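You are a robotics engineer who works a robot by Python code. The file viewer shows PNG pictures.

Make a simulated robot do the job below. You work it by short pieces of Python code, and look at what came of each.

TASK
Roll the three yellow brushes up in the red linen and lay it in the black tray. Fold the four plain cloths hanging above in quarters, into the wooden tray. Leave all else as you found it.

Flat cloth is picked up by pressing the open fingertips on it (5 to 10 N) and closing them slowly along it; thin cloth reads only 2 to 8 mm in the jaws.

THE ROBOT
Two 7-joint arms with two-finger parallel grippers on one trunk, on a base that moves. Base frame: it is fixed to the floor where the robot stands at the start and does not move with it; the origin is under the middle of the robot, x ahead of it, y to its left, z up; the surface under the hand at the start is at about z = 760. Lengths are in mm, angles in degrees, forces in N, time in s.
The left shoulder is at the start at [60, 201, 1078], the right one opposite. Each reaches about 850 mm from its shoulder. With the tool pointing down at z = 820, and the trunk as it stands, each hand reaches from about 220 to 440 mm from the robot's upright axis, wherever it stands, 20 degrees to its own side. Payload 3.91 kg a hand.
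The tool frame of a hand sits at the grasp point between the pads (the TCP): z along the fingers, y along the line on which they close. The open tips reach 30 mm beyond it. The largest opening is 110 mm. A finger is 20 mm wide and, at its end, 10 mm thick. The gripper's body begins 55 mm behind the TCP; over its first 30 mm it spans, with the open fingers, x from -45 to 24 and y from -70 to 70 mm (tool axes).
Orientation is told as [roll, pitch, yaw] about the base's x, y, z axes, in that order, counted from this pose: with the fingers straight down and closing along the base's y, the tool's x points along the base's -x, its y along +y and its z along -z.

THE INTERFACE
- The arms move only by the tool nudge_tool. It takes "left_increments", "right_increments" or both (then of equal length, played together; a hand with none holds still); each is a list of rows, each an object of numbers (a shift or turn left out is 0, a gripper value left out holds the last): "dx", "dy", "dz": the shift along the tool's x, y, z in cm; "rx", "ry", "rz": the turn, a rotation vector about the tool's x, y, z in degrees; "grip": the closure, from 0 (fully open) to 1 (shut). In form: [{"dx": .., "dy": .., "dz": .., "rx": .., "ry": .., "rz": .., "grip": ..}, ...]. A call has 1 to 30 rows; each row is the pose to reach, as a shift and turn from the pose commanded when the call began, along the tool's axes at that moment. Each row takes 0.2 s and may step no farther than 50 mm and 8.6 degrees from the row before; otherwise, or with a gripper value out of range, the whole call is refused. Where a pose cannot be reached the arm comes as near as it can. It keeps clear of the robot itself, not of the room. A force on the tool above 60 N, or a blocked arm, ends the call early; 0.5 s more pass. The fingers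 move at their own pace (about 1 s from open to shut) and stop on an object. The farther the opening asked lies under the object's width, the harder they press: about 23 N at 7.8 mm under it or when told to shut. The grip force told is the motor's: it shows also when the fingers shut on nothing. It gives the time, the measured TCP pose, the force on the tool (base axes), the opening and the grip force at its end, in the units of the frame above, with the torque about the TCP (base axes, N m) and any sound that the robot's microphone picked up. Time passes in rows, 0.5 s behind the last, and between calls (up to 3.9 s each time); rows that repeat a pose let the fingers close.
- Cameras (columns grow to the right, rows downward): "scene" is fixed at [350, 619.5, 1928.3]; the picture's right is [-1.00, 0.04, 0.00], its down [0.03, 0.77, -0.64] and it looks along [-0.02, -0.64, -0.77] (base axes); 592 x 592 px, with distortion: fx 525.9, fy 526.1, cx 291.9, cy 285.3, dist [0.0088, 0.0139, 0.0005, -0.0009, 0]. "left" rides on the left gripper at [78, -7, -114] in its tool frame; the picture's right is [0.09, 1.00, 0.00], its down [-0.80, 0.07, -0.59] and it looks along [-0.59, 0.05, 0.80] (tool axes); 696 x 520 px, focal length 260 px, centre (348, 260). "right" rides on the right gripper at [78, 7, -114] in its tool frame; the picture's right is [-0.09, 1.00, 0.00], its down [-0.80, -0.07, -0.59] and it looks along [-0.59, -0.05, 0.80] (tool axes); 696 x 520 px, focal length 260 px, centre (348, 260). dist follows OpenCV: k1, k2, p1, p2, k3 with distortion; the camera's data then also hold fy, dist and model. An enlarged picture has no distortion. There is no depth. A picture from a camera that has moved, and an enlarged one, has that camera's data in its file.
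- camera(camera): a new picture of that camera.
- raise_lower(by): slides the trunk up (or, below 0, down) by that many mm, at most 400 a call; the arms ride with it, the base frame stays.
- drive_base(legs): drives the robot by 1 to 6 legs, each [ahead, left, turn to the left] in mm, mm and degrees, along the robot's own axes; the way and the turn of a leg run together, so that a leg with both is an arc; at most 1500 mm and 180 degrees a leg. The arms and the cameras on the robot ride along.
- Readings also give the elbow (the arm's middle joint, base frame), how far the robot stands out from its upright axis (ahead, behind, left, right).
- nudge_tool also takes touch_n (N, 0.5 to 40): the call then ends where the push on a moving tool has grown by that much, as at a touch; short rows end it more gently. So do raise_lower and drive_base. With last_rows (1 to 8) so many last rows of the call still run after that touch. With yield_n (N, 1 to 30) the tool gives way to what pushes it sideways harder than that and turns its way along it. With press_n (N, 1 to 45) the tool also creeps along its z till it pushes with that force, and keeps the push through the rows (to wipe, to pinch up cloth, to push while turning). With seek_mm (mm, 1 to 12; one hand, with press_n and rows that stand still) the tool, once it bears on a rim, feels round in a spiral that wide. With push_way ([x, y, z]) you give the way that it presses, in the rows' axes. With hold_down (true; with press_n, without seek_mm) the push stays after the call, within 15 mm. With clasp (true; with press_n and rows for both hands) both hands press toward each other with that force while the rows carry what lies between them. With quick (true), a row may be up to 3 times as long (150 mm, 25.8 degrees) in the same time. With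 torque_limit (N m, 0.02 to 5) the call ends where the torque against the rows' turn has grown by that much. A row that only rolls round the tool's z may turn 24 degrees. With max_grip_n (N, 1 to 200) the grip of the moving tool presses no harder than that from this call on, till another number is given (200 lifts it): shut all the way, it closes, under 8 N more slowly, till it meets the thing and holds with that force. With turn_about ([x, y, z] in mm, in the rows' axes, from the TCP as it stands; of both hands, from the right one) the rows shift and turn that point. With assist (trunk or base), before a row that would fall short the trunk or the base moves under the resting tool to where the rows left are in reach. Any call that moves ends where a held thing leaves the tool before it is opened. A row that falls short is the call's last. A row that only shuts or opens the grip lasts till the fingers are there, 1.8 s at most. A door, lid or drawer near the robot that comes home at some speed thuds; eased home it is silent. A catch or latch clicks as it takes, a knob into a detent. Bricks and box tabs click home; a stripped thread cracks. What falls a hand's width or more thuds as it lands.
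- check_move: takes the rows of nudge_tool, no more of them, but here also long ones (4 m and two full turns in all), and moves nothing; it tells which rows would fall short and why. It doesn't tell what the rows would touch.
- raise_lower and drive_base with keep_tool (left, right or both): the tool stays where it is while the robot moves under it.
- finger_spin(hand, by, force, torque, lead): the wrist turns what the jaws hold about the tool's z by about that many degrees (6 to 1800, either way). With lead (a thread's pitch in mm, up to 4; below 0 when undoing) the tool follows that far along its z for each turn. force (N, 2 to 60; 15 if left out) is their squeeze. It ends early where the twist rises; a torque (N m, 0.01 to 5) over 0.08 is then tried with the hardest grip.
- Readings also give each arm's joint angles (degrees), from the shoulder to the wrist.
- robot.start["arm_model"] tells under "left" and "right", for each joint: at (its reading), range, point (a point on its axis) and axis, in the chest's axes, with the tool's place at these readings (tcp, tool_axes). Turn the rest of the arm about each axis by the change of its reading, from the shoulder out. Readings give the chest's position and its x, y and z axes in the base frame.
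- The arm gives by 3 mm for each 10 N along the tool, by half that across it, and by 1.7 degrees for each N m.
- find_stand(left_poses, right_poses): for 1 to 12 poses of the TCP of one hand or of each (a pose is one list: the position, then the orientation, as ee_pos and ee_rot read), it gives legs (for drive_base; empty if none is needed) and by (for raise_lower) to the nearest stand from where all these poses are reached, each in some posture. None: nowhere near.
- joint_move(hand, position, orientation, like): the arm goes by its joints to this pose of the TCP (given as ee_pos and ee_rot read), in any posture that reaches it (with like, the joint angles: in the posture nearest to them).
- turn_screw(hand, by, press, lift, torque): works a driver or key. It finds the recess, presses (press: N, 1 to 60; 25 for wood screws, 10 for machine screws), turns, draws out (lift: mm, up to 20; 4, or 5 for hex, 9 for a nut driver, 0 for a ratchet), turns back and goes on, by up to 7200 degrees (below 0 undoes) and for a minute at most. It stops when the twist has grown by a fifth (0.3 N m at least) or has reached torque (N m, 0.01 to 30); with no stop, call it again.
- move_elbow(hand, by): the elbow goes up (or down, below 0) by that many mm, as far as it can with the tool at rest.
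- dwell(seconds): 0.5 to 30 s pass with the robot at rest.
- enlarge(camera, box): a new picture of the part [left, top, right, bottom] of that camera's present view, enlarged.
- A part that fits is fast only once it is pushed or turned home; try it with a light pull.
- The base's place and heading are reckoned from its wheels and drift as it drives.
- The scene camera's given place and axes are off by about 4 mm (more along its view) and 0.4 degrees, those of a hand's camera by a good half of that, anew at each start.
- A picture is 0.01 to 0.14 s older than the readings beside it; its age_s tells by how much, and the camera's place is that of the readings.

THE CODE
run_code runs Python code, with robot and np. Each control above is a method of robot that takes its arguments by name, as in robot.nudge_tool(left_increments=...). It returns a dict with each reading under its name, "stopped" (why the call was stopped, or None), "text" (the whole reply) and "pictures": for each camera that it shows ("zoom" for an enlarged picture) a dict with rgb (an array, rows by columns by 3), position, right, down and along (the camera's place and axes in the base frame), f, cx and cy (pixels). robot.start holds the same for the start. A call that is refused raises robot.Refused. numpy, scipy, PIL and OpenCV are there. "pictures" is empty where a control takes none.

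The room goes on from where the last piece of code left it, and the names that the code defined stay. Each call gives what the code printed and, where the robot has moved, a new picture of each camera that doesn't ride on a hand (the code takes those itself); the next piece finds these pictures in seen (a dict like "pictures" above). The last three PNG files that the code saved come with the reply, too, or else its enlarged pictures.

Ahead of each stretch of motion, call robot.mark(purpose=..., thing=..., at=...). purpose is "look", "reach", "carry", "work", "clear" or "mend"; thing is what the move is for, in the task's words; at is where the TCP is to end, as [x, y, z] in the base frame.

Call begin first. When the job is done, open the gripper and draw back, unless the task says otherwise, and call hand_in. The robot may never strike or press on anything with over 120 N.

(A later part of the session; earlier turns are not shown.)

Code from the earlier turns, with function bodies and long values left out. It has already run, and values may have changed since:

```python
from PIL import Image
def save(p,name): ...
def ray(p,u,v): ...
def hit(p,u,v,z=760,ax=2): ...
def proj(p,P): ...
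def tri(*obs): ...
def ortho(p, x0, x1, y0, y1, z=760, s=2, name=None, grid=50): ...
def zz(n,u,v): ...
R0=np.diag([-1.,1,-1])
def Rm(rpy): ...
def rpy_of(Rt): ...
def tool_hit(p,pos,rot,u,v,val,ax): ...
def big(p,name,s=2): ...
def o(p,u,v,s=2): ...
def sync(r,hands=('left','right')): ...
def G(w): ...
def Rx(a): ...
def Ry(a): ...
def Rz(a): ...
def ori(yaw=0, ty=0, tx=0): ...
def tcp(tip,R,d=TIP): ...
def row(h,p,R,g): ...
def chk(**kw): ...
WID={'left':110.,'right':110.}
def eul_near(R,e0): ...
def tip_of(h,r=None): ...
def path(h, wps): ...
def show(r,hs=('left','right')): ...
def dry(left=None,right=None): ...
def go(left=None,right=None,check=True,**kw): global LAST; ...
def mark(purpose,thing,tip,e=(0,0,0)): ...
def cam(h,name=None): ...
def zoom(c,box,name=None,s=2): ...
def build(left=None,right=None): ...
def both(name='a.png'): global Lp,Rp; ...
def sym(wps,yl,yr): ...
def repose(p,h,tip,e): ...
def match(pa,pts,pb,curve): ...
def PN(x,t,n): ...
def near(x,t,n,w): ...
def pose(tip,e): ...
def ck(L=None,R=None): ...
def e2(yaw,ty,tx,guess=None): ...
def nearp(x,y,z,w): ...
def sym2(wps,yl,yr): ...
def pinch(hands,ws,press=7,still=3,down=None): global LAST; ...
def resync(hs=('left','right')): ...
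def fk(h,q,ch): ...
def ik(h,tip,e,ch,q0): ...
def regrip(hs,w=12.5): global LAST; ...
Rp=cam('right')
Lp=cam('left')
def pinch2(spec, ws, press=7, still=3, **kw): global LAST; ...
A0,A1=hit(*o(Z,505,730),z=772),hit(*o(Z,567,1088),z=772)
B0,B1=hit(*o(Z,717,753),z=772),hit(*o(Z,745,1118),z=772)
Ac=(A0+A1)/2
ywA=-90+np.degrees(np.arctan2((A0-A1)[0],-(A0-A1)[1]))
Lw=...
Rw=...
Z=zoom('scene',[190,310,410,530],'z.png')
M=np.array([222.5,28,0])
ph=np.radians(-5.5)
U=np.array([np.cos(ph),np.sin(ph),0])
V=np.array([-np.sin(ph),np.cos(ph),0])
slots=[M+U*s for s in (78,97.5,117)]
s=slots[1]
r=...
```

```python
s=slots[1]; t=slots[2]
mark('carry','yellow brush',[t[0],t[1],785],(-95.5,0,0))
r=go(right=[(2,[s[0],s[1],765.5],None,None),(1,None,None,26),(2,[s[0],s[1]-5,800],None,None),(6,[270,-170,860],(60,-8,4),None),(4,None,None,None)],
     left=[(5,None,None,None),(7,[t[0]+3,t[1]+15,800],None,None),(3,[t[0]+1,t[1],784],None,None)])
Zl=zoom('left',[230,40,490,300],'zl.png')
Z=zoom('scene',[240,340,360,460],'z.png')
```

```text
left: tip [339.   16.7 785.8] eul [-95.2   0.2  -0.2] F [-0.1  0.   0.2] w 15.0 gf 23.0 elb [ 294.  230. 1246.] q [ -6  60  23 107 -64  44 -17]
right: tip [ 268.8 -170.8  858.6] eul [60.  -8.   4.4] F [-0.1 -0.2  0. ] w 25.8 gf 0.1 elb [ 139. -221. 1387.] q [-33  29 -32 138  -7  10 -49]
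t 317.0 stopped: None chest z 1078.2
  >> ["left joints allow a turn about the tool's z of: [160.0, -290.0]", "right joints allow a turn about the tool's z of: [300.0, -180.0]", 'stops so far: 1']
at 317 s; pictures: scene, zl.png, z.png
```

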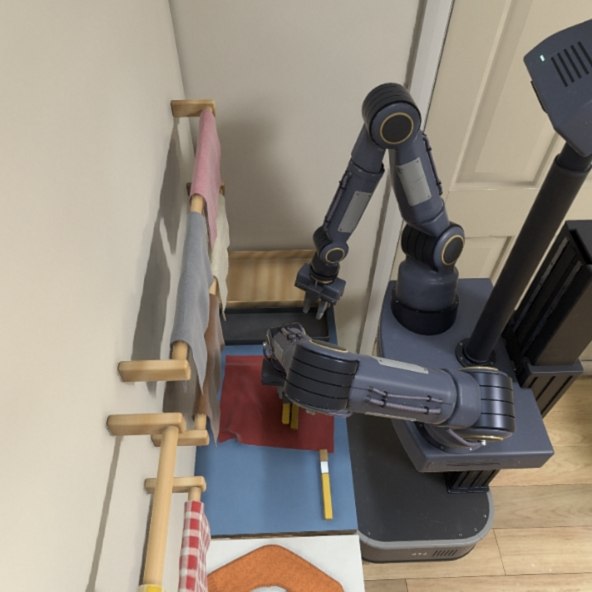

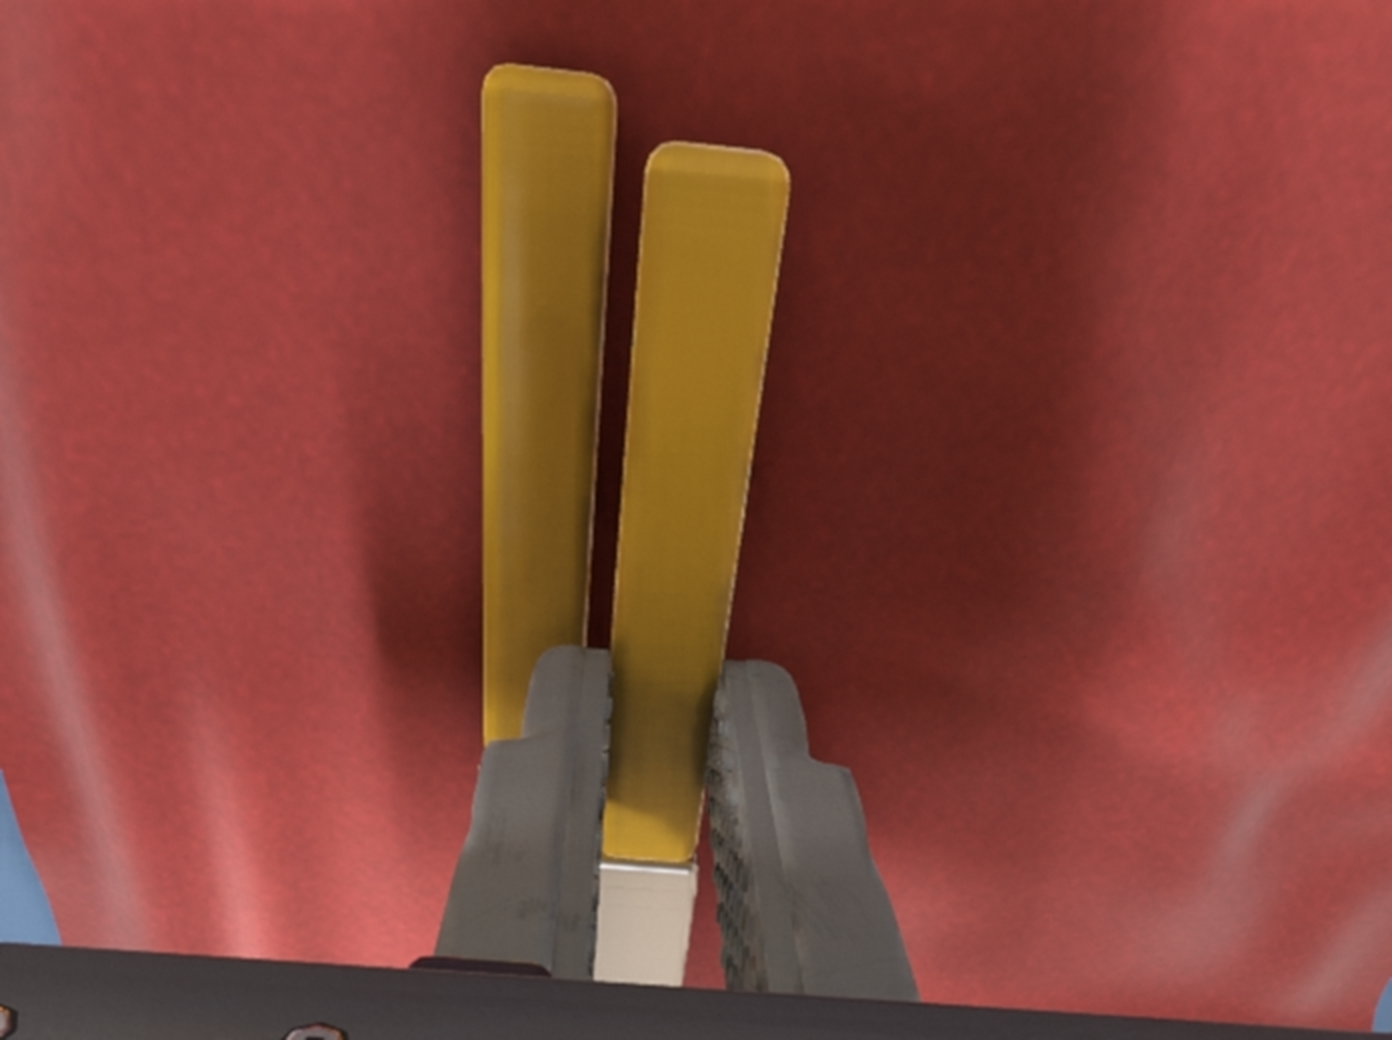

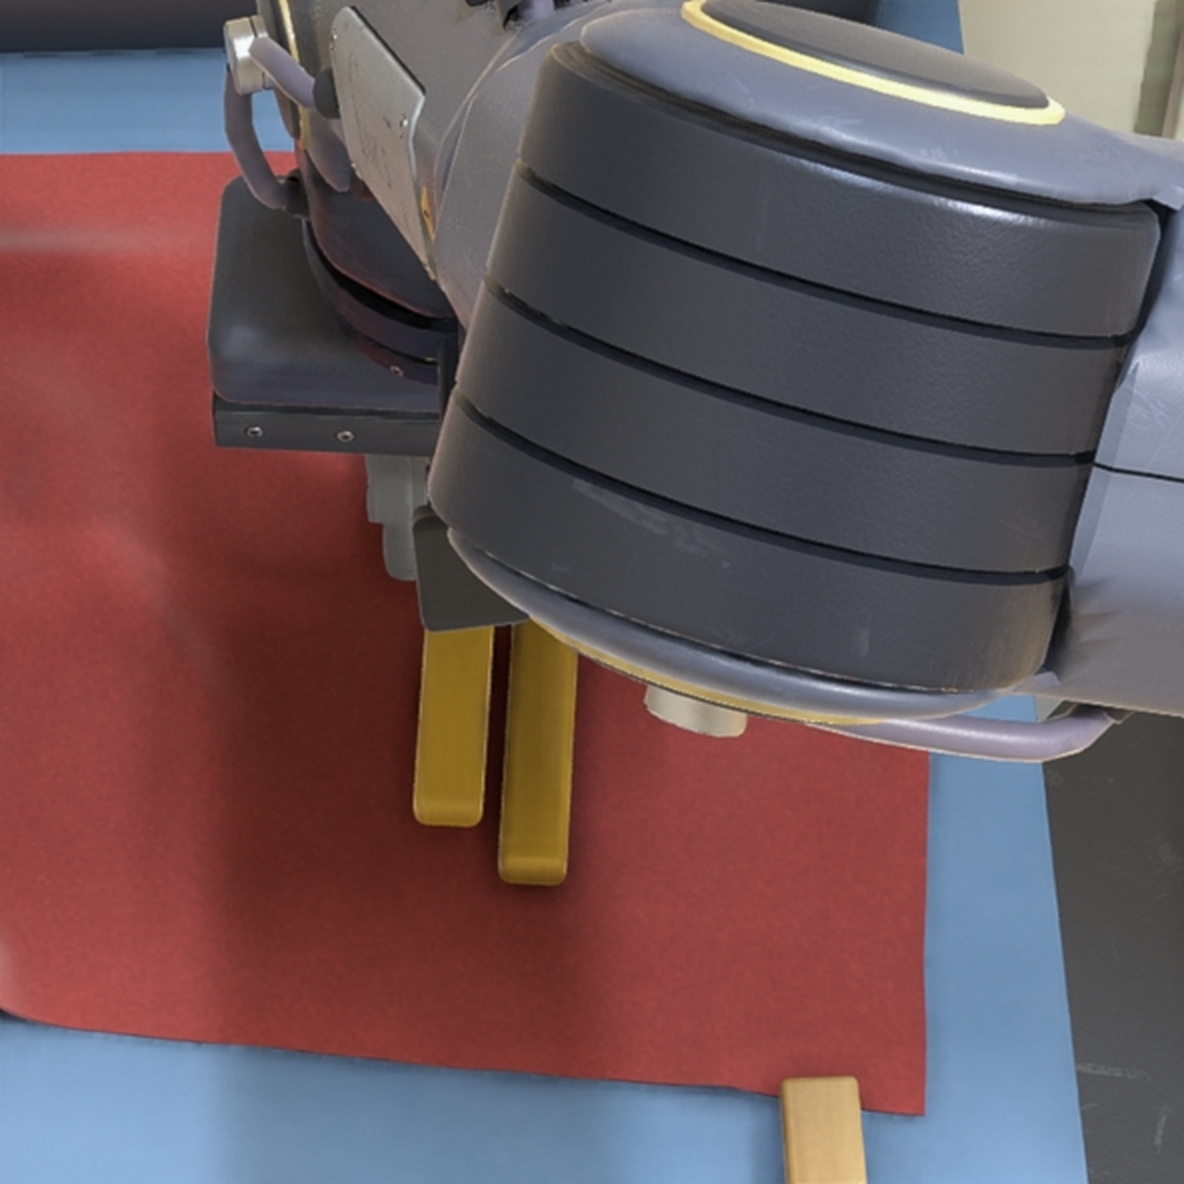

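```python
print(hit(*o(Zl,550,75),z=774),hit(*o(Zl,718,152),z=791.3))
t=slots[2]
mark('reach','yellow brush',[262,222,766],(-90,0,0))
r=go(left=[(2,[t[0]+1.3,t[1]+3,773.8],None,None),(1,None,None,22),(2,[t[0],t[1]+10,805],None,26),(8,[262.5,222,800],(-90,0,0),28),(3,[262.5,222,765],None,None),(1,None,None,0)])
Z=zoom('scene',[240,340,360,460],'z.png')
Lp=cam('left','b.png')
```

```text
[327.7  97.5 774. ] [347.   90.5 791.3]
left: tip [260.7 221.7 766.5] eul [-90.2   0.2  -0.1] F [ 0.2 -0.1  0.6] w 15.0 gf 23.1 elb [ 223.  356. 1282.] q [ 19  44  10 131 -88  26 -16]
t 321.7 stopped: None chest z 1078.5
  >> ["left joints allow a turn about the tool's z of: [150.0, -340.0]", 'stops so far: 1']
at 322 s; pictures: scene, z.png, b.png
```

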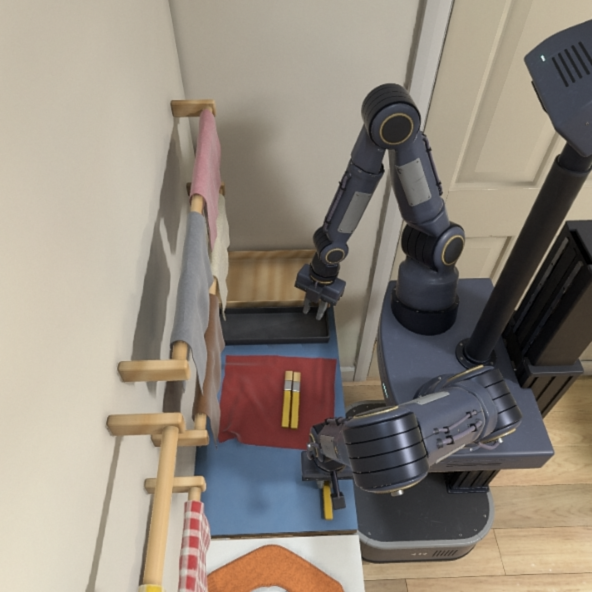

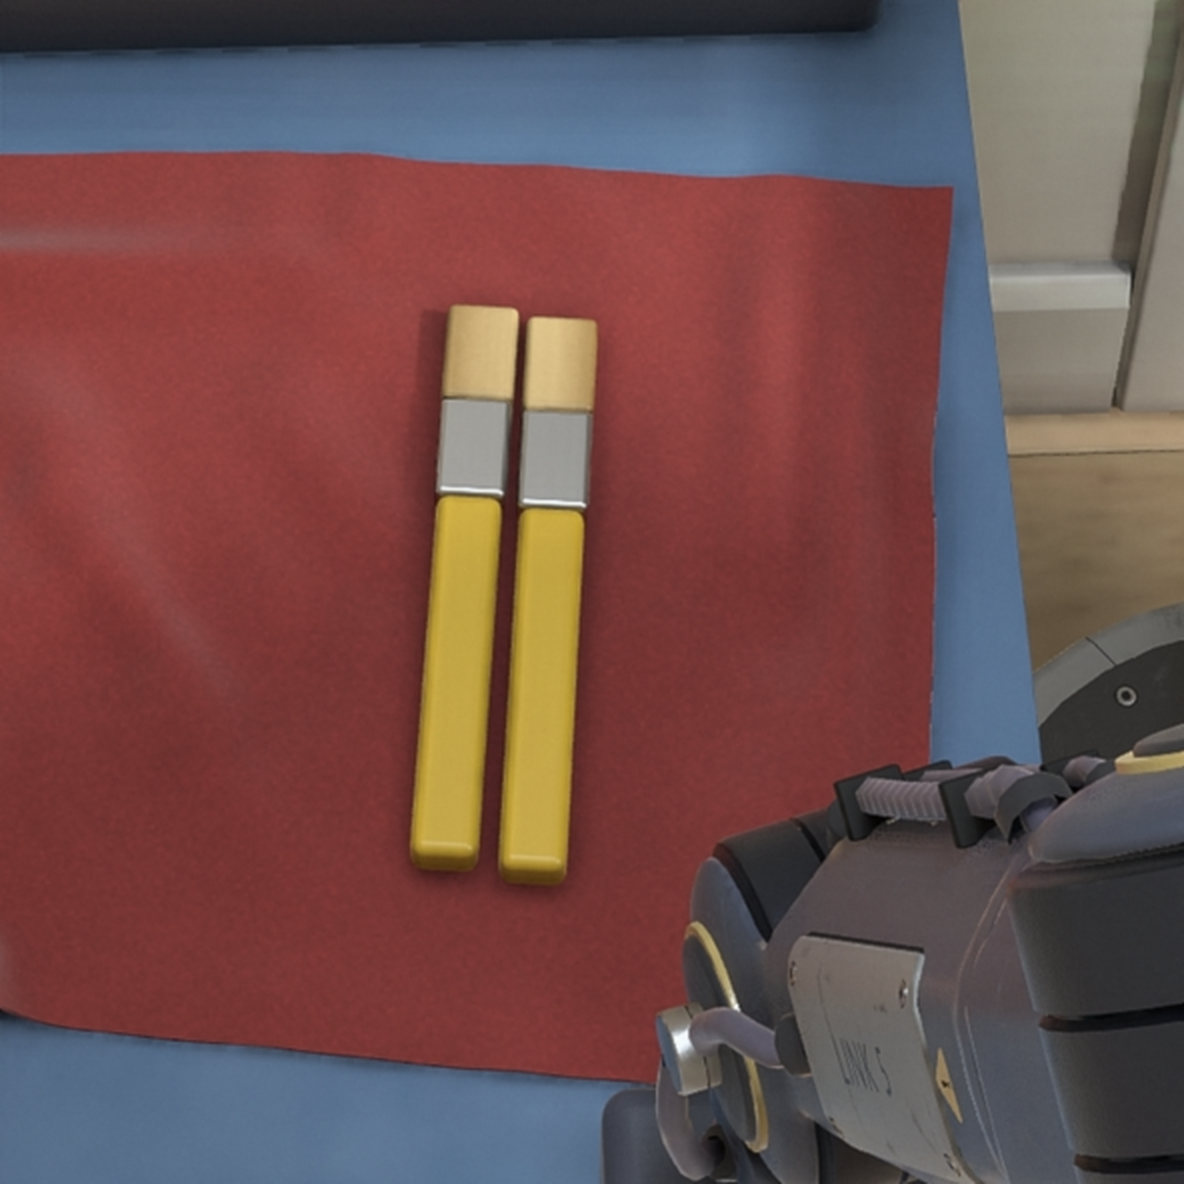

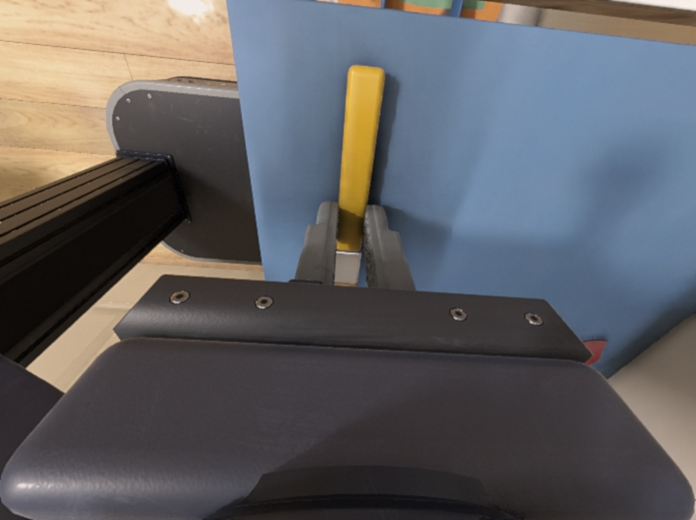

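```python
t=slots[0]
mark('carry','yellow brush',[t[0]+1,21,774],(-95.5,0,0))
r=go(left=[(2,[263,218,792],None,None),(8,[t[0],30,798],(-95.5,0,0),None),(3,[t[0]+1,20.5,773.8],None,None),(1,None,None,22),(2,[t[0]+1,26,805],None,26),(11,[325,122,830],(-6,-12,-4),28)],
     right=[(16,None,None,None),(11,[305,-62,830],(-6,-12,4),28)])
mark('reach','red linen',[233,122,830],(-6,-12,-4))
r=robot.drive_base(legs=[[-92,0,0]]); LAST=r; resync(); show(r); print(r['robot x, y, heading'])
both('a.png')
Z=zoom('scene',[240,340,360,460],'z.png')
```

```text
Traceback (most recent call last):
  File "code9", line 48, in go
    P,rows=build(left,right)
           ~~~~~^^^^^^^^^^^^
  File "code12", line 8, in build
    raise err
  File "code12", line 6, in build
    try: return _build(f(left),f(right))
                ~~~~~~^^^^^^^^^^^^^^^^^^
  File "code9", line 35, in build
    if ms>50 or mr>8.6 or n>30: raise ValueError(f'{h} step {ms:.1f} mm {mr:.1f} deg n={n}')
                                ^^^^^^^^^^^^^^^^^^^^^^^^^^^^^^^^^^^^^^^^^^^^^^^^^^^^^^^^^^^^
ValueError: left step 16.9 mm 5.7 deg n=53
at 322 s; pictures: none, as the robot has not moved
```

```python
mark('carry','yellow brush',[t[0]+1,21,774],(-95.5,0,0))
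r=go(left=[(2,[263,218,792],None,None),(8,[t[0],30,798],(-95.5,0,0),None),(3,[t[0]+1,20.5,773.8],None,None),(1,None,None,22),(2,[t[0]+1,26,805],None,26),(13,[325,122,835],(-6,-10,-4),28)],
     right=[(18,None,None,None),(11,[305,-62,835],(-6,-10,4),28)])
mark('reach','red linen',[233,122,835],(-6,-10,-4))
r=robot.drive_base(legs=[[-92,0,0]]); LAST=r; resync(); show(r); print(r['robot x, y, heading'])
both('a.png')
Z=zoom('scene',[240,340,360,460],'z.png')
```

```text
Traceback (most recent call last):
  File "code9", line 48, in go
    P,rows=build(left,right)
           ~~~~~^^^^^^^^^^^^
  File "code12", line 8, in build
    raise err
  File "code12", line 6, in build
    try: return _build(f(left),f(right))
                ~~~~~~^^^^^^^^^^^^^^^^^^
  File "code9", line 35, in build
    if ms>50 or mr>8.6 or n>30: raise ValueError(f'{h} step {ms:.1f} mm {mr:.1f} deg n={n}')
                                ^^^^^^^^^^^^^^^^^^^^^^^^^^^^^^^^^^^^^^^^^^^^^^^^^^^^^^^^^^^^
ValueError: left step 16.9 mm 4.8 deg n=57
at 322 s; pictures: none, as the robot has not moved
```

```python
mark('carry','yellow brush',[t[0]+1,21,774],(-95.5,0,0))
r=go(left=[(2,[263,218,792],None,None),(8,[t[0],30,798],(-95.5,0,0),None),(3,[t[0]+1,20.5,773.8],None,None),(1,None,None,22),(2,[t[0]+1,26,805],None,26)])
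mark('reach','red linen',[233,122,835],(-6,-10,-4))
r=go(left=[(13,[325,122,835],(-6,-10,-4),28)],right=[(13,[305,-62,835],(-6,-10,4),28)])
r=robot.drive_base(legs=[[-92,0,0]]); LAST=r; resync(); show(r); print(r['robot x, y, heading'])
both('a.png')
Z=zoom('scene',[240,340,360,460],'z.png')
```

```text
left: tip [300.3  26.  807.2] eul [-95.4   0.1  -0.2] F [ 0.   0.1 -0.1] w 25.8 gf 0.0 elb [ 276.  237. 1272.] q [ -6  55  24 116 -66  42 -12]
t 325.9 stopped: None chest z 1078.5
  >> ["left joints allow a turn about the tool's z of: [160.0, -290.0]", 'stops so far: 1']
left: tip [323.8 122.5 836.8] eul [-5.9 -9.8 -4.1] F [-0.1  0.1  0.2] w 25.8 gf 0.1 elb [ 202.  263. 1343.] q [ -9  37   2 128 -67  20  68]
right: tip [304.1 -62.3 834.3] eul [ -5.8 -10.1   4.1] F [ 0.   0.2 -0.1] w 25.8 gf 0.1 elb [ 156.  -96. 1359.] q [-52  48 -33 128  33  10   0]
t 329.4 stopped: None chest z 1078.2
  >> ["left joints allow a turn about the tool's z of: [250.0, -230.0]", "right joints allow a turn about the tool's z of: [210.0, -270.0]", 'stops so far: 1']
left: tip [233.  122.4 836.7] eul [-6.1 -9.7 -4.1] F [ 0.  -0.2  0.1] w 25.8 gf 0.1 elb [ 111.  263. 1343.] q [ -9  37   2 128 -67  20  68]
right: tip [212.4 -62.4 834. ] eul [ -6.3 -10.2   4. ] F [0.  0.4 0.4] w 25.8 gf 0.0 elb [  65.   -95.1 1359. ] q [-52  48 -33 128  33   9   1]
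t 331.1 stopped: None chest z 1078.2
  >> ['stops so far: 1']
[-150.3, 0.6, 0.2]
at 331 s; pictures: scene, a.png, z.png
```

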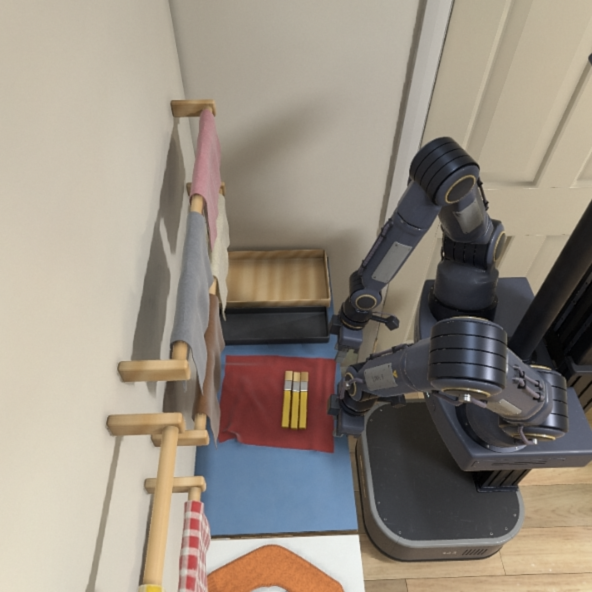

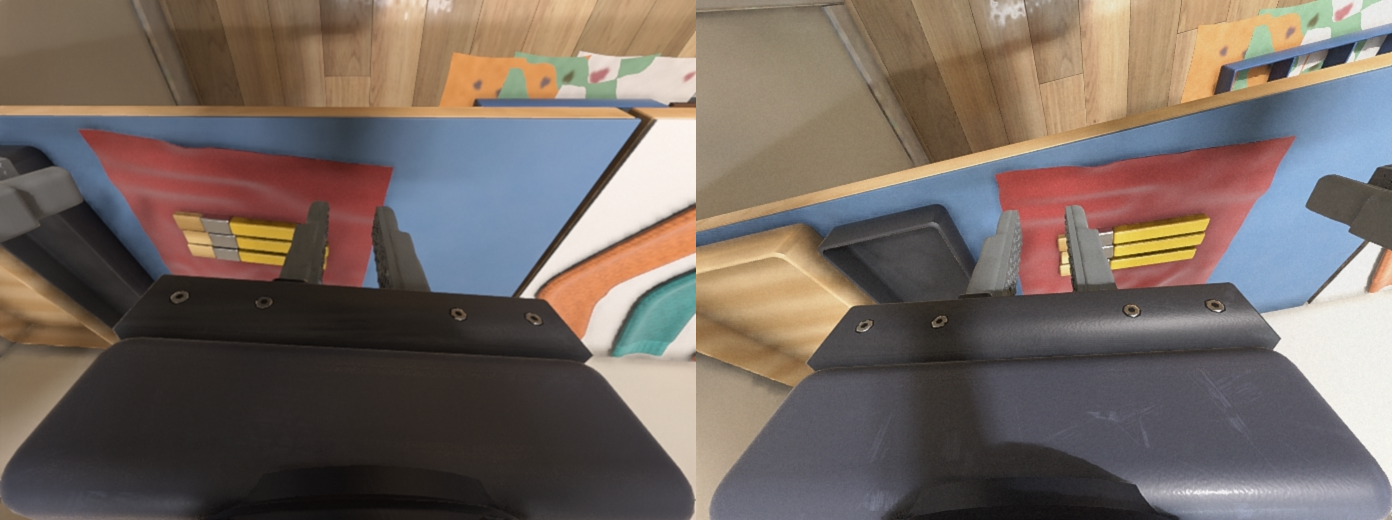

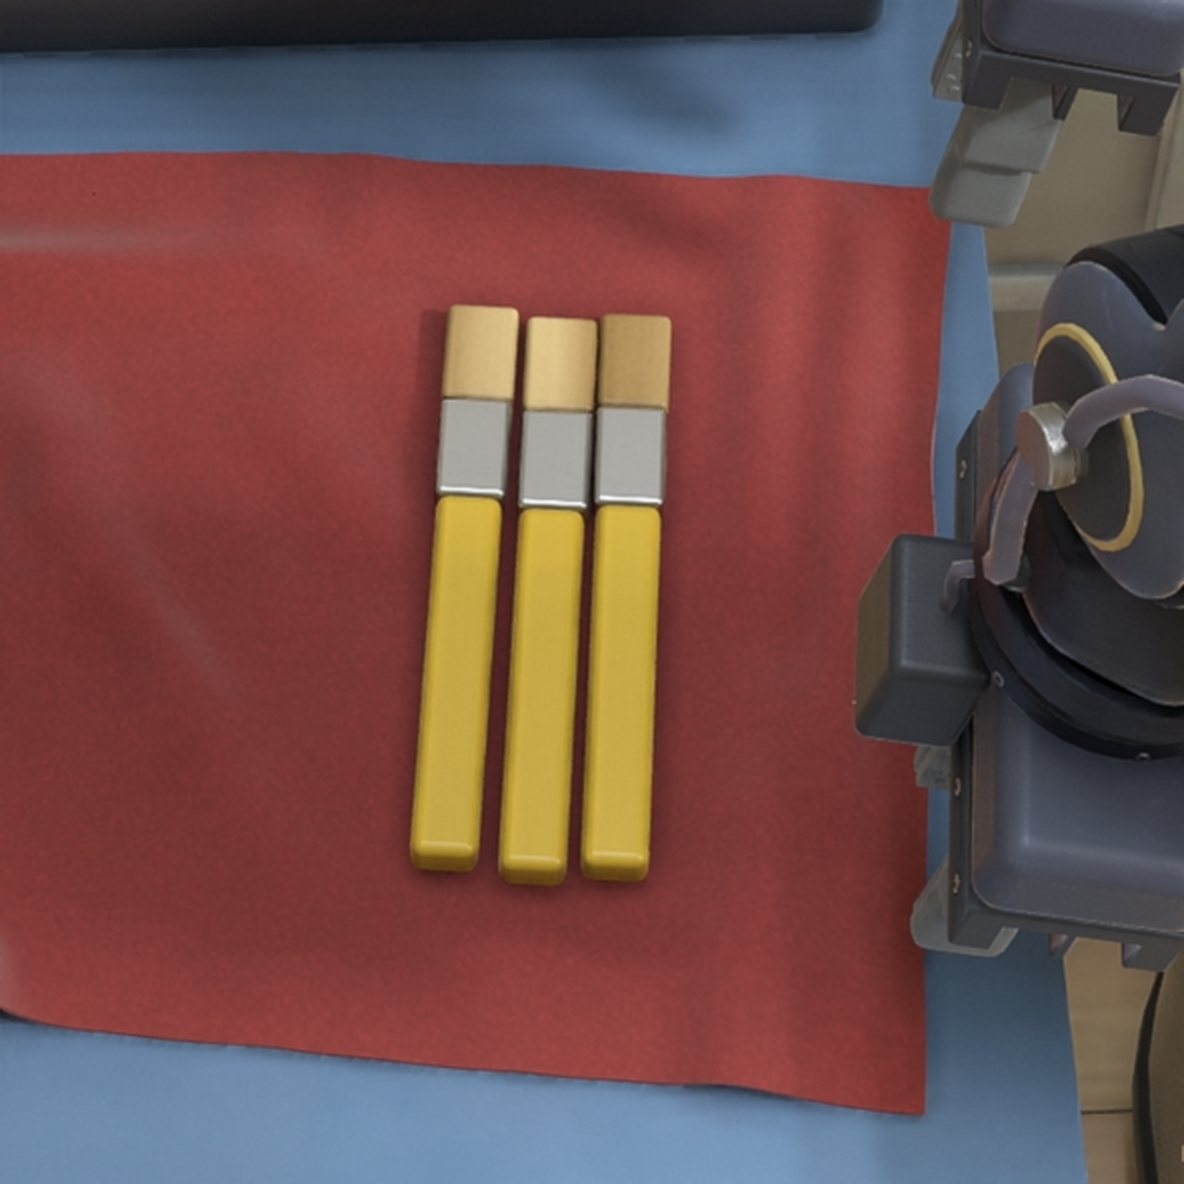

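```python
eL=[hit(Lp,u,v,z=761) for u,v in [(300,158),(392,167)]]; eR=[hit(Rp,u-696,v,z=761) for u,v in [(997,174),(1100,166)]]
print(eL,eR)
def uv(u,v,z): p=M+U*u+V*v; return [p[0],p[1],z]
def E(ty,lean=0,yaw=0):  # tilt about the linen's own axis
    R=Rz(-5.5)@Ry(ty)@Rx(lean)@Rz(yaw)@R0
    return tuple(eul_near(R,np.array([yaw-5.5,ty,lean],float)))
print([np.dot(p-M,U) for p in eL+eR])
mark('reach','red linen',uv(13,88,766),E(-18))
r=go(left=[(4,uv(10,88,790),E(-18),28),(3,uv(13,88,767),None,None)],right=[(4,uv(10,-88,790),E(-18),28),(3,uv(13,-88,767),None,None)])
both('a.png')
```

```text
[array([227.3,  77.7, 761. ]), array([233.9, 153. , 761. ])] [array([209.7, -93.3, 761. ]), array([223.9,  -9.2, 761. ])]
[np.float64(-0.016856840802102372), np.float64(-0.6616364103140328), np.float64(-1.068598751564235), np.float64(4.985165113441749)]
left: tip [244.  114.6 767.3] eul [ -5.9 -17.9  -1.9] F [ 0.1  0.1 -0.1] w 25.8 gf 0.1 elb [ 178.  237. 1282.] q [  -7   53    2  128 -127   28  127]
right: tip [226.2 -60.5 767.5] eul [ -5.9 -18.   -1.7] F [-0.3  0.5 -0.1] w 25.8 gf 0.0 elb [ 111.  -46. 1301.] q [-48  63 -25 126  35 -11   4]
t 333.0 stopped: None chest z 1078.3
  >> ["left joints allow a turn about the tool's z of: [340.0, -110.0]", "right joints allow a turn about the tool's z of: [270.0, -260.0]", 'stops so far: 1']
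at 333 s; pictures: scene, a.png
```

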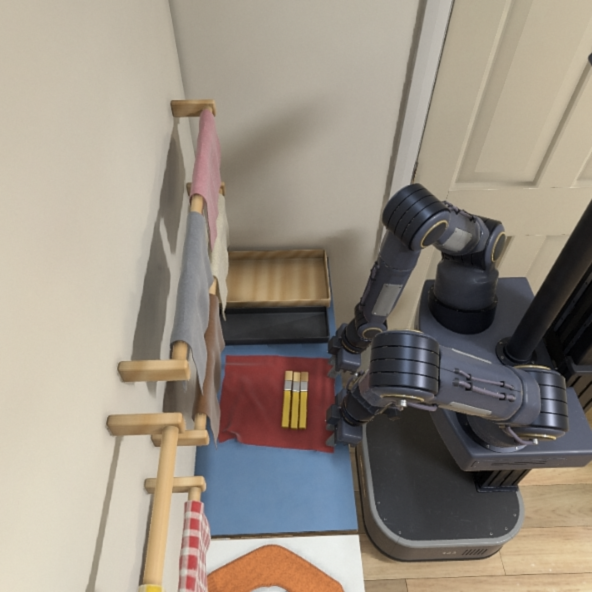

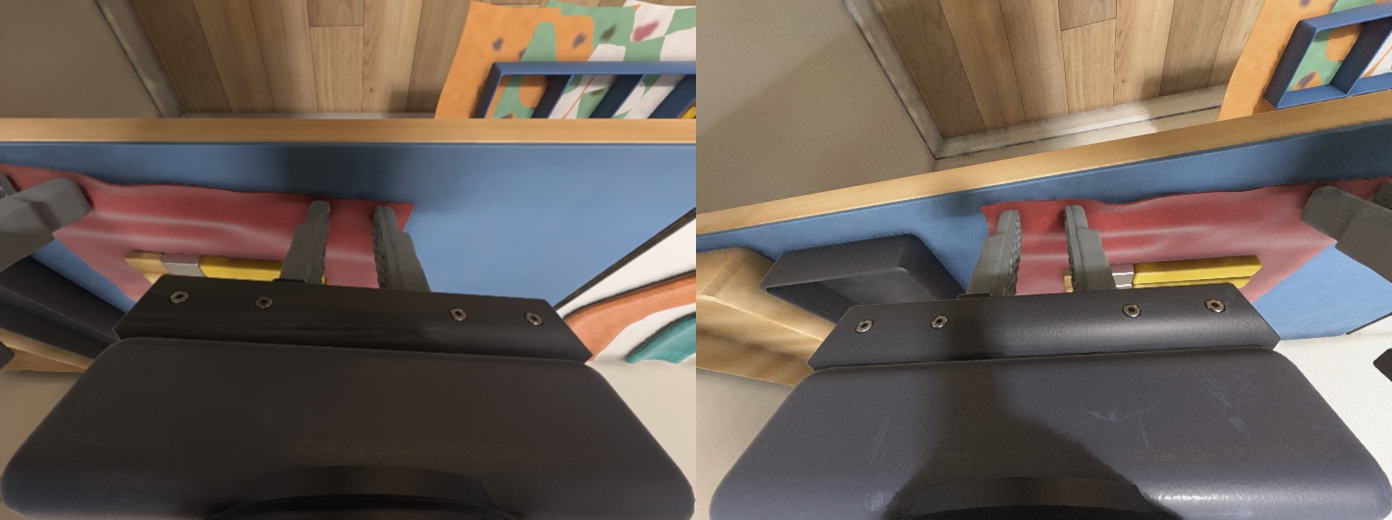

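```python
WID['left']=26;WID['right']=26
r=pinch2({'left':-V,'right':V},[22,18,14,10,6,0,0,0],press=7,still=3)
both('a.png')
```

```text
left: tip [243.8 102.1 764.6] eul [ -6.  -17.9  -2. ] F [ 0.5 -0.2  4. ] w 2.0 gf 23.5 elb [ 183.  228. 1277.] q [  -9   54    3  127 -126   28  127]
right: tip [229.3 -49.2 764.8] eul [ -5.9 -18.2  -1.8] F [-0.6 -1.2  9.9] w 1.7 gf 23.3 elb [ 105.  -33. 1296.] q [-50  64 -25 124  36  -9   5]
t 335.4 stopped: None chest z 1078.4
  >> ['left_mean force: [-0.23, 0.64, 7.82]', 'right_mean force: [-0.04, -1.16, 8.4]', "left joints allow a turn about the tool's z of: [350.0, -110.0]", "right joints allow a turn about the tool's z of: [260.0, -270.0]", 'stops so far: 1']
at 335 s; pictures: scene, a.png
```

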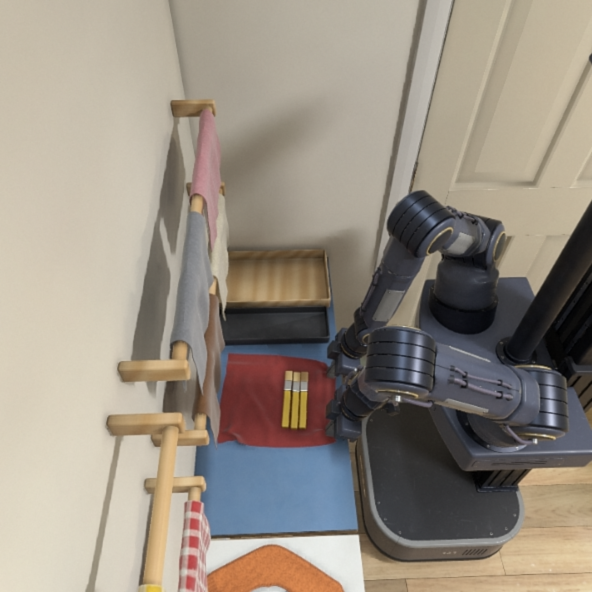

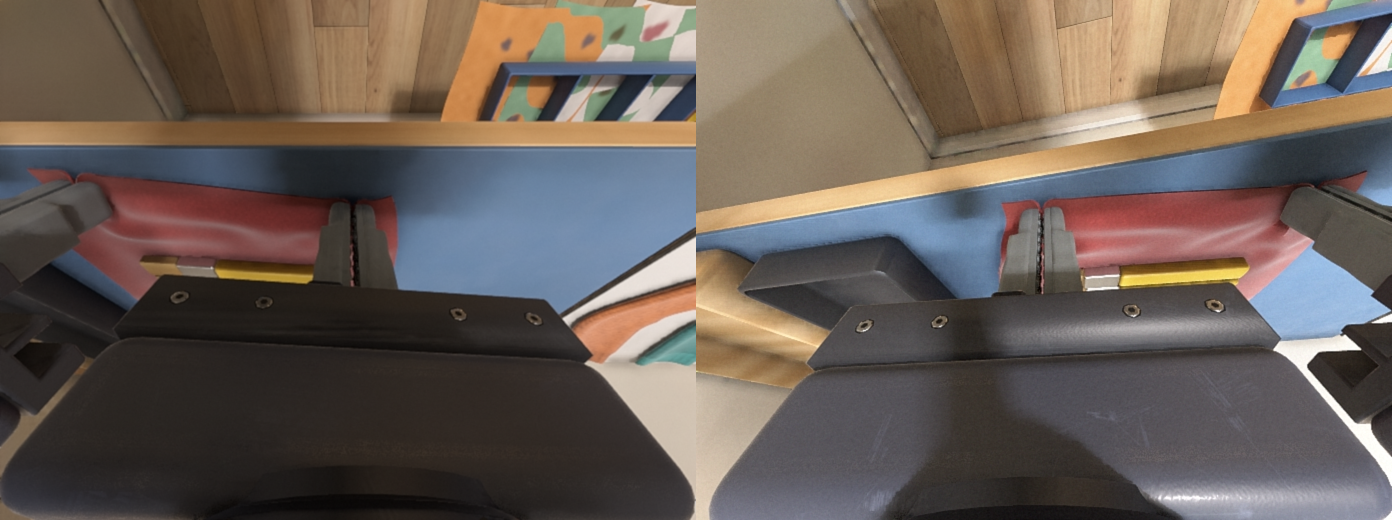

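```python
mark('work','red linen',uv(94,76,786),E(28))
wp=[(3,(24,788),-14),(3,(48,808),-2),(3,(76,806),14),(3,(95,787),28)]
Lw=[(n,uv(p[0],76,p[1]),E(t,-3),None) for n,p,t in wp]
Rw=[(n,uv(p[0],-76,p[1]),E(t,3),None) for n,p,t in wp]
if dry(left=Lw,right=Rw): r=go(left=Lw,right=Rw); resync()
both('a.png')
Z=zoom('scene',[240,340,360,460],'z.png')
```

```text
check: every row is in reach
left: tip [324.3  95.  786.6] eul [-4.2 28.2 -0.7] F [ 0.  -0.2  0.1] w 2.0 gf 22.7 elb [ 231.  262. 1167.] q [  5  72  23  68 -35  79  28]
right: tip [308.7 -55.8 787.4] eul [-7.8 27.7  6.1] F [-0.2  0.  -0.1] w 1.7 gf 23.3 elb [ 197.  -92. 1218.] q [-28  74 -32  72  24  72   6]
t 338.4 stopped: None chest z 1078.1
  >> ["left joints allow a turn about the tool's z of: [210.0, -190.0]", "right joints allow a turn about the tool's z of: [190.0, -220.0]", 'stops so far: 1']
at 338 s; pictures: scene, a.png, z.png
```

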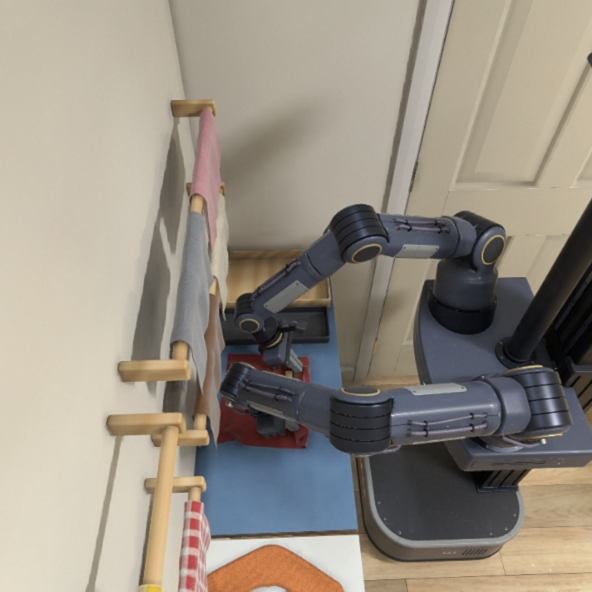

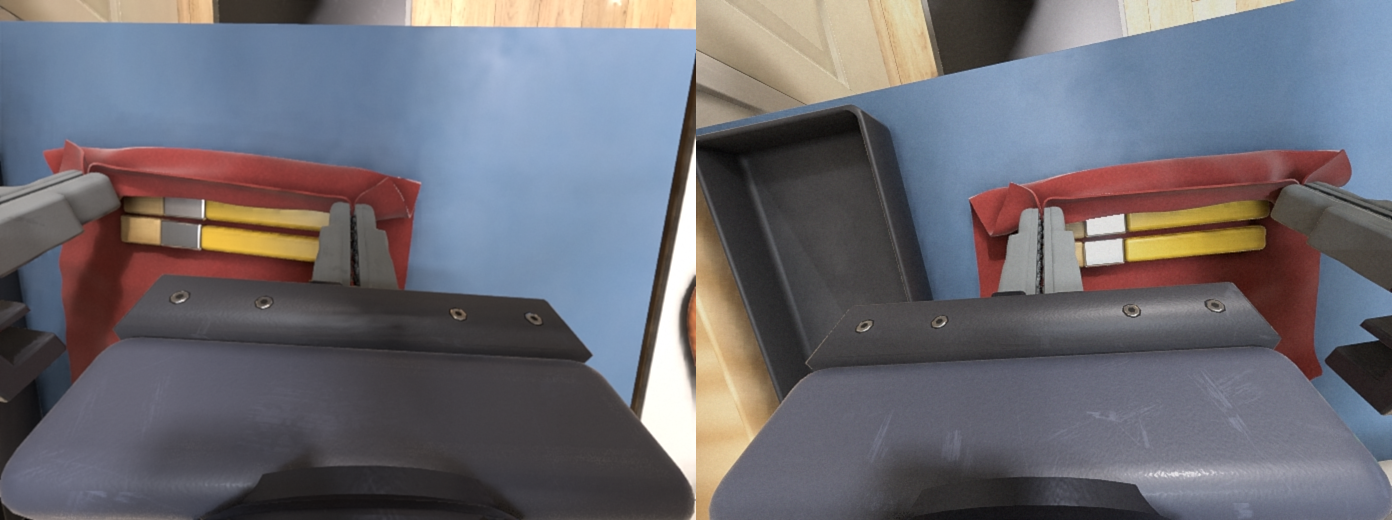

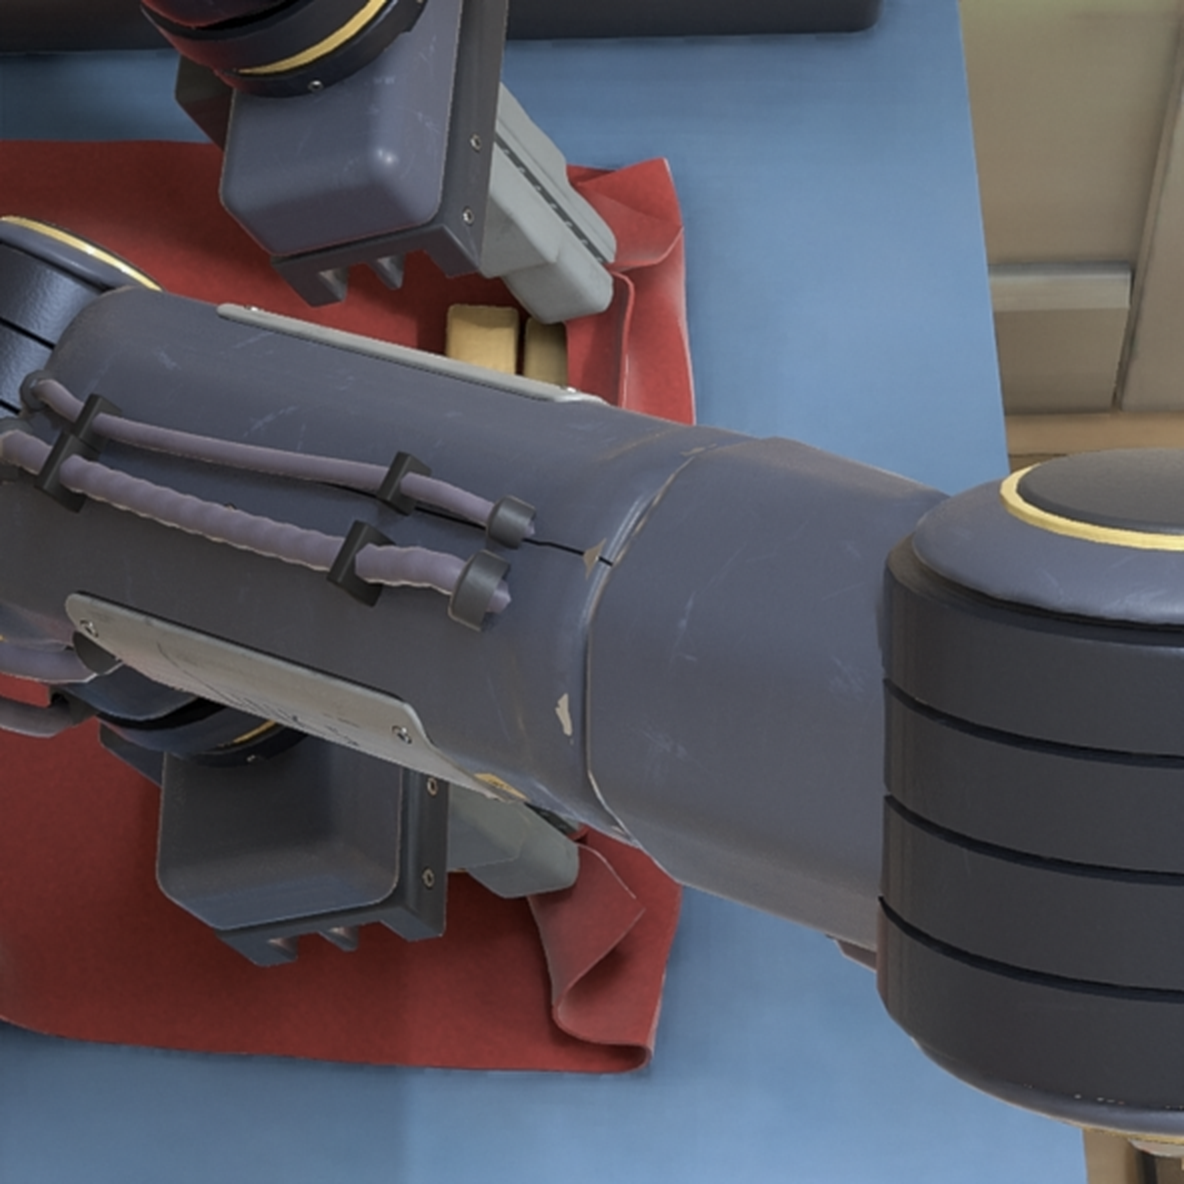

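```python
mark('work','red linen',uv(106,76,787),E(42))
Lw=[(4,uv(104,76,786),E(42,-3),None),(2,uv(106,84,786),None,24),(3,uv(122,88,800),E(38,-3),None),(6,uv(150,92,835),E(8,-3),28)]
Rw=[(4,uv(104,-76,786),E(42,3),None),(2,uv(106,-84,786),None,24),(3,uv(122,-88,800),E(38,3),None),(6,uv(150,-92,835),E(8,3),28)]
if dry(left=Lw,right=Rw): r=go(left=Lw,right=Rw)
both('a.png')
Z=zoom('scene',[240,340,360,460],'z.png')
```

```text
check: every row is in reach
left: tip [380.4 104.9 835.1] eul [-5.3  8.2 -1.8] F [-0.1 -0.1  0. ] w 26.9 gf 0.0 elb [ 203.  281. 1228.] q [  5  60  24  77 -41  65  30]
right: tip [363.6 -79.3 834.8] eul [-6.   7.7  3.9] F [-0.3  0.2  0. ] w 26.9 gf 0.1 elb [ 161.  -97. 1278.] q [-34  63 -37  81  23  55   3]
t 341.9 stopped: None chest z 1078.2
  >> ["left joints allow a turn about the tool's z of: [210.0, -200.0]", "right joints allow a turn about the tool's z of: [190.0, -220.0]", 'stops so far: 1']
at 343 s; pictures: scene, a.png, z.png
```

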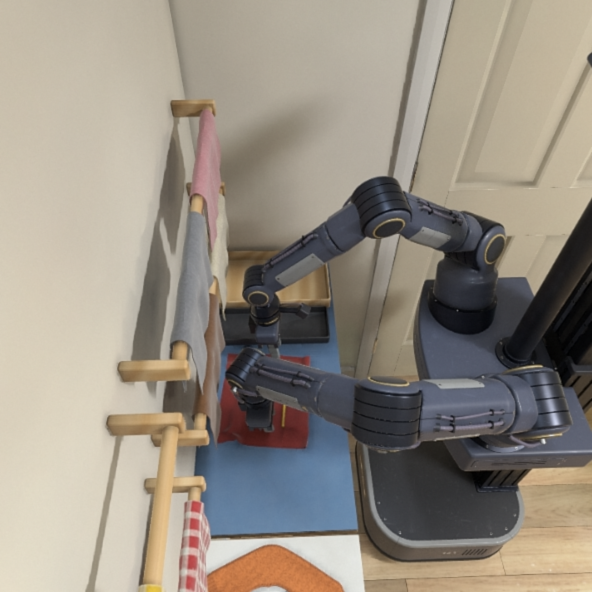

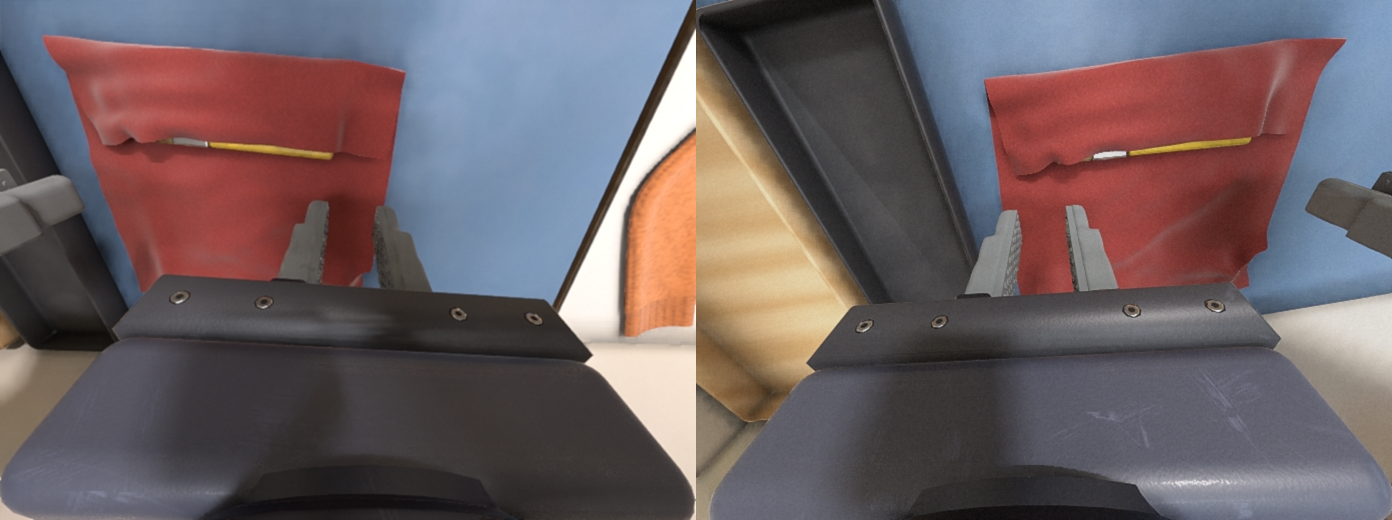

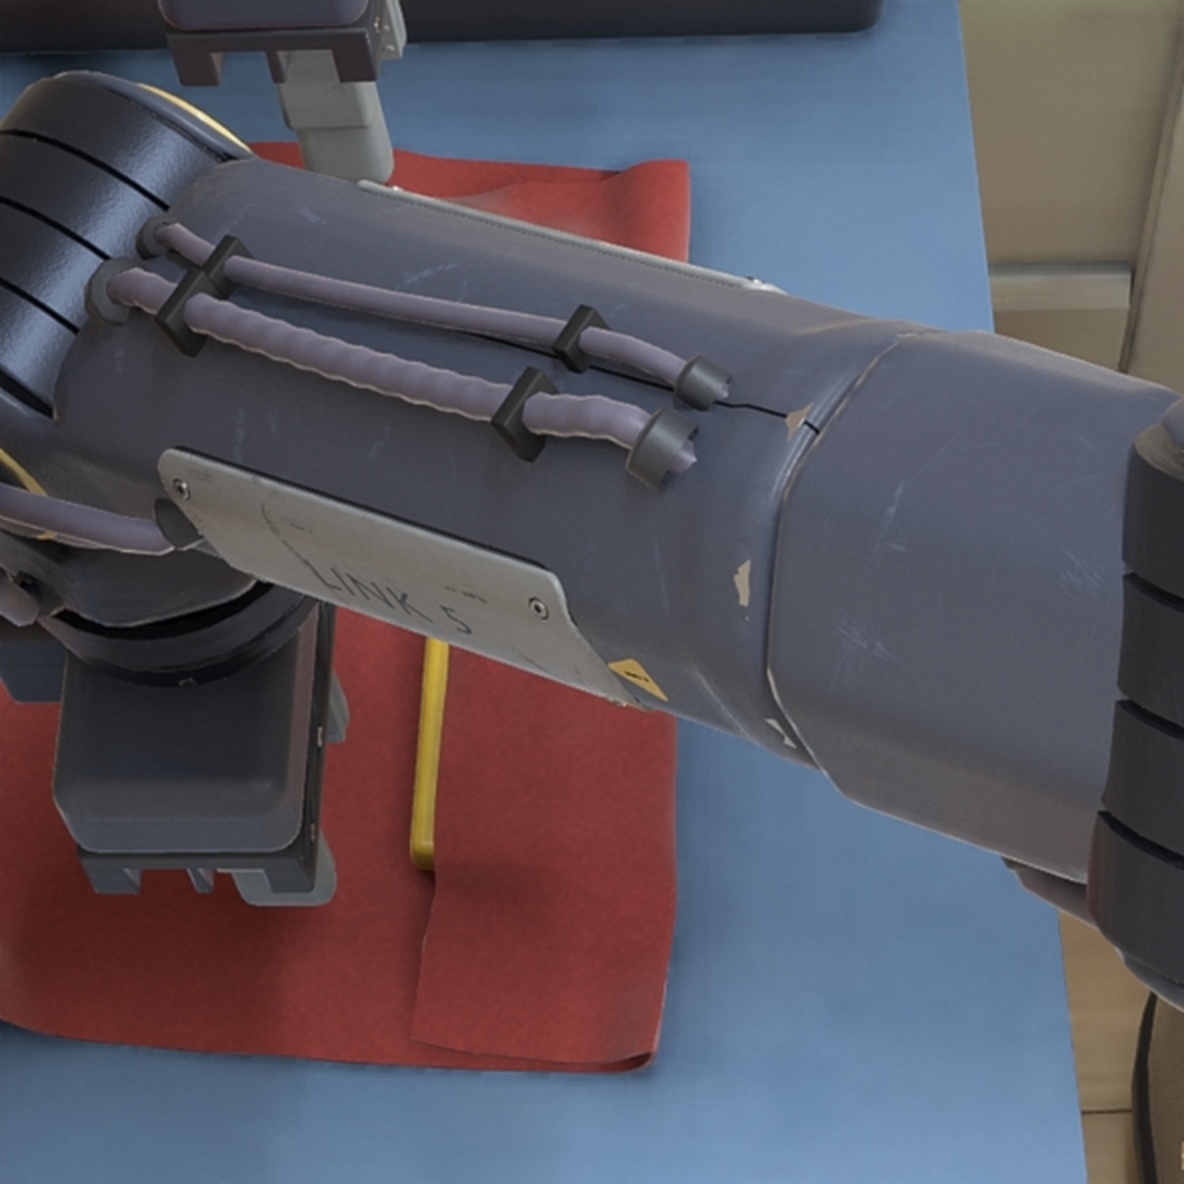

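```python
mark('reach','red linen',[497,88,768],(-2,-24,0))
Lw=[(7,[488,88,792],(-1,-24,0),27)]
Rw=[(7,[486,-86,792],(-1,-24,0),27)]
r=go(left=Lw,right=Rw)
both('a.png')
a=ortho(Lp,420,540,-20,160,z=761.5,s=4,grid=20); b=ortho(Rp,420,540,-150,30,z=761.5,s=4,grid=20)
Image.fromarray(np.hstack([a,b])).save('o.png')
```

```text
left: tip [487.7  87.6 792.3] eul [ -1.2 -24.2  -0. ] F [0.  0.3 0. ] w 26.9 gf 0.1 elb [ 212.  220. 1229.] q [ -6  64   6  81 -68  29  61]
right: tip [486.1 -86.2 792.3] eul [ -1.2 -23.8   0.3] F [0.  0.6 0.1] w 26.9 gf 0.1 elb [ 180.  -84. 1242.] q [-32  70 -36  80  24  18  -2]
t 345.1 stopped: None chest z 1077.4
  >> ["left joints allow a turn about the tool's z of: [230.0, -190.0]", "right joints allow a turn about the tool's z of: [200.0, -240.0]", 'stops so far: 1']
at 345 s; pictures: scene, a.png, o.png
```

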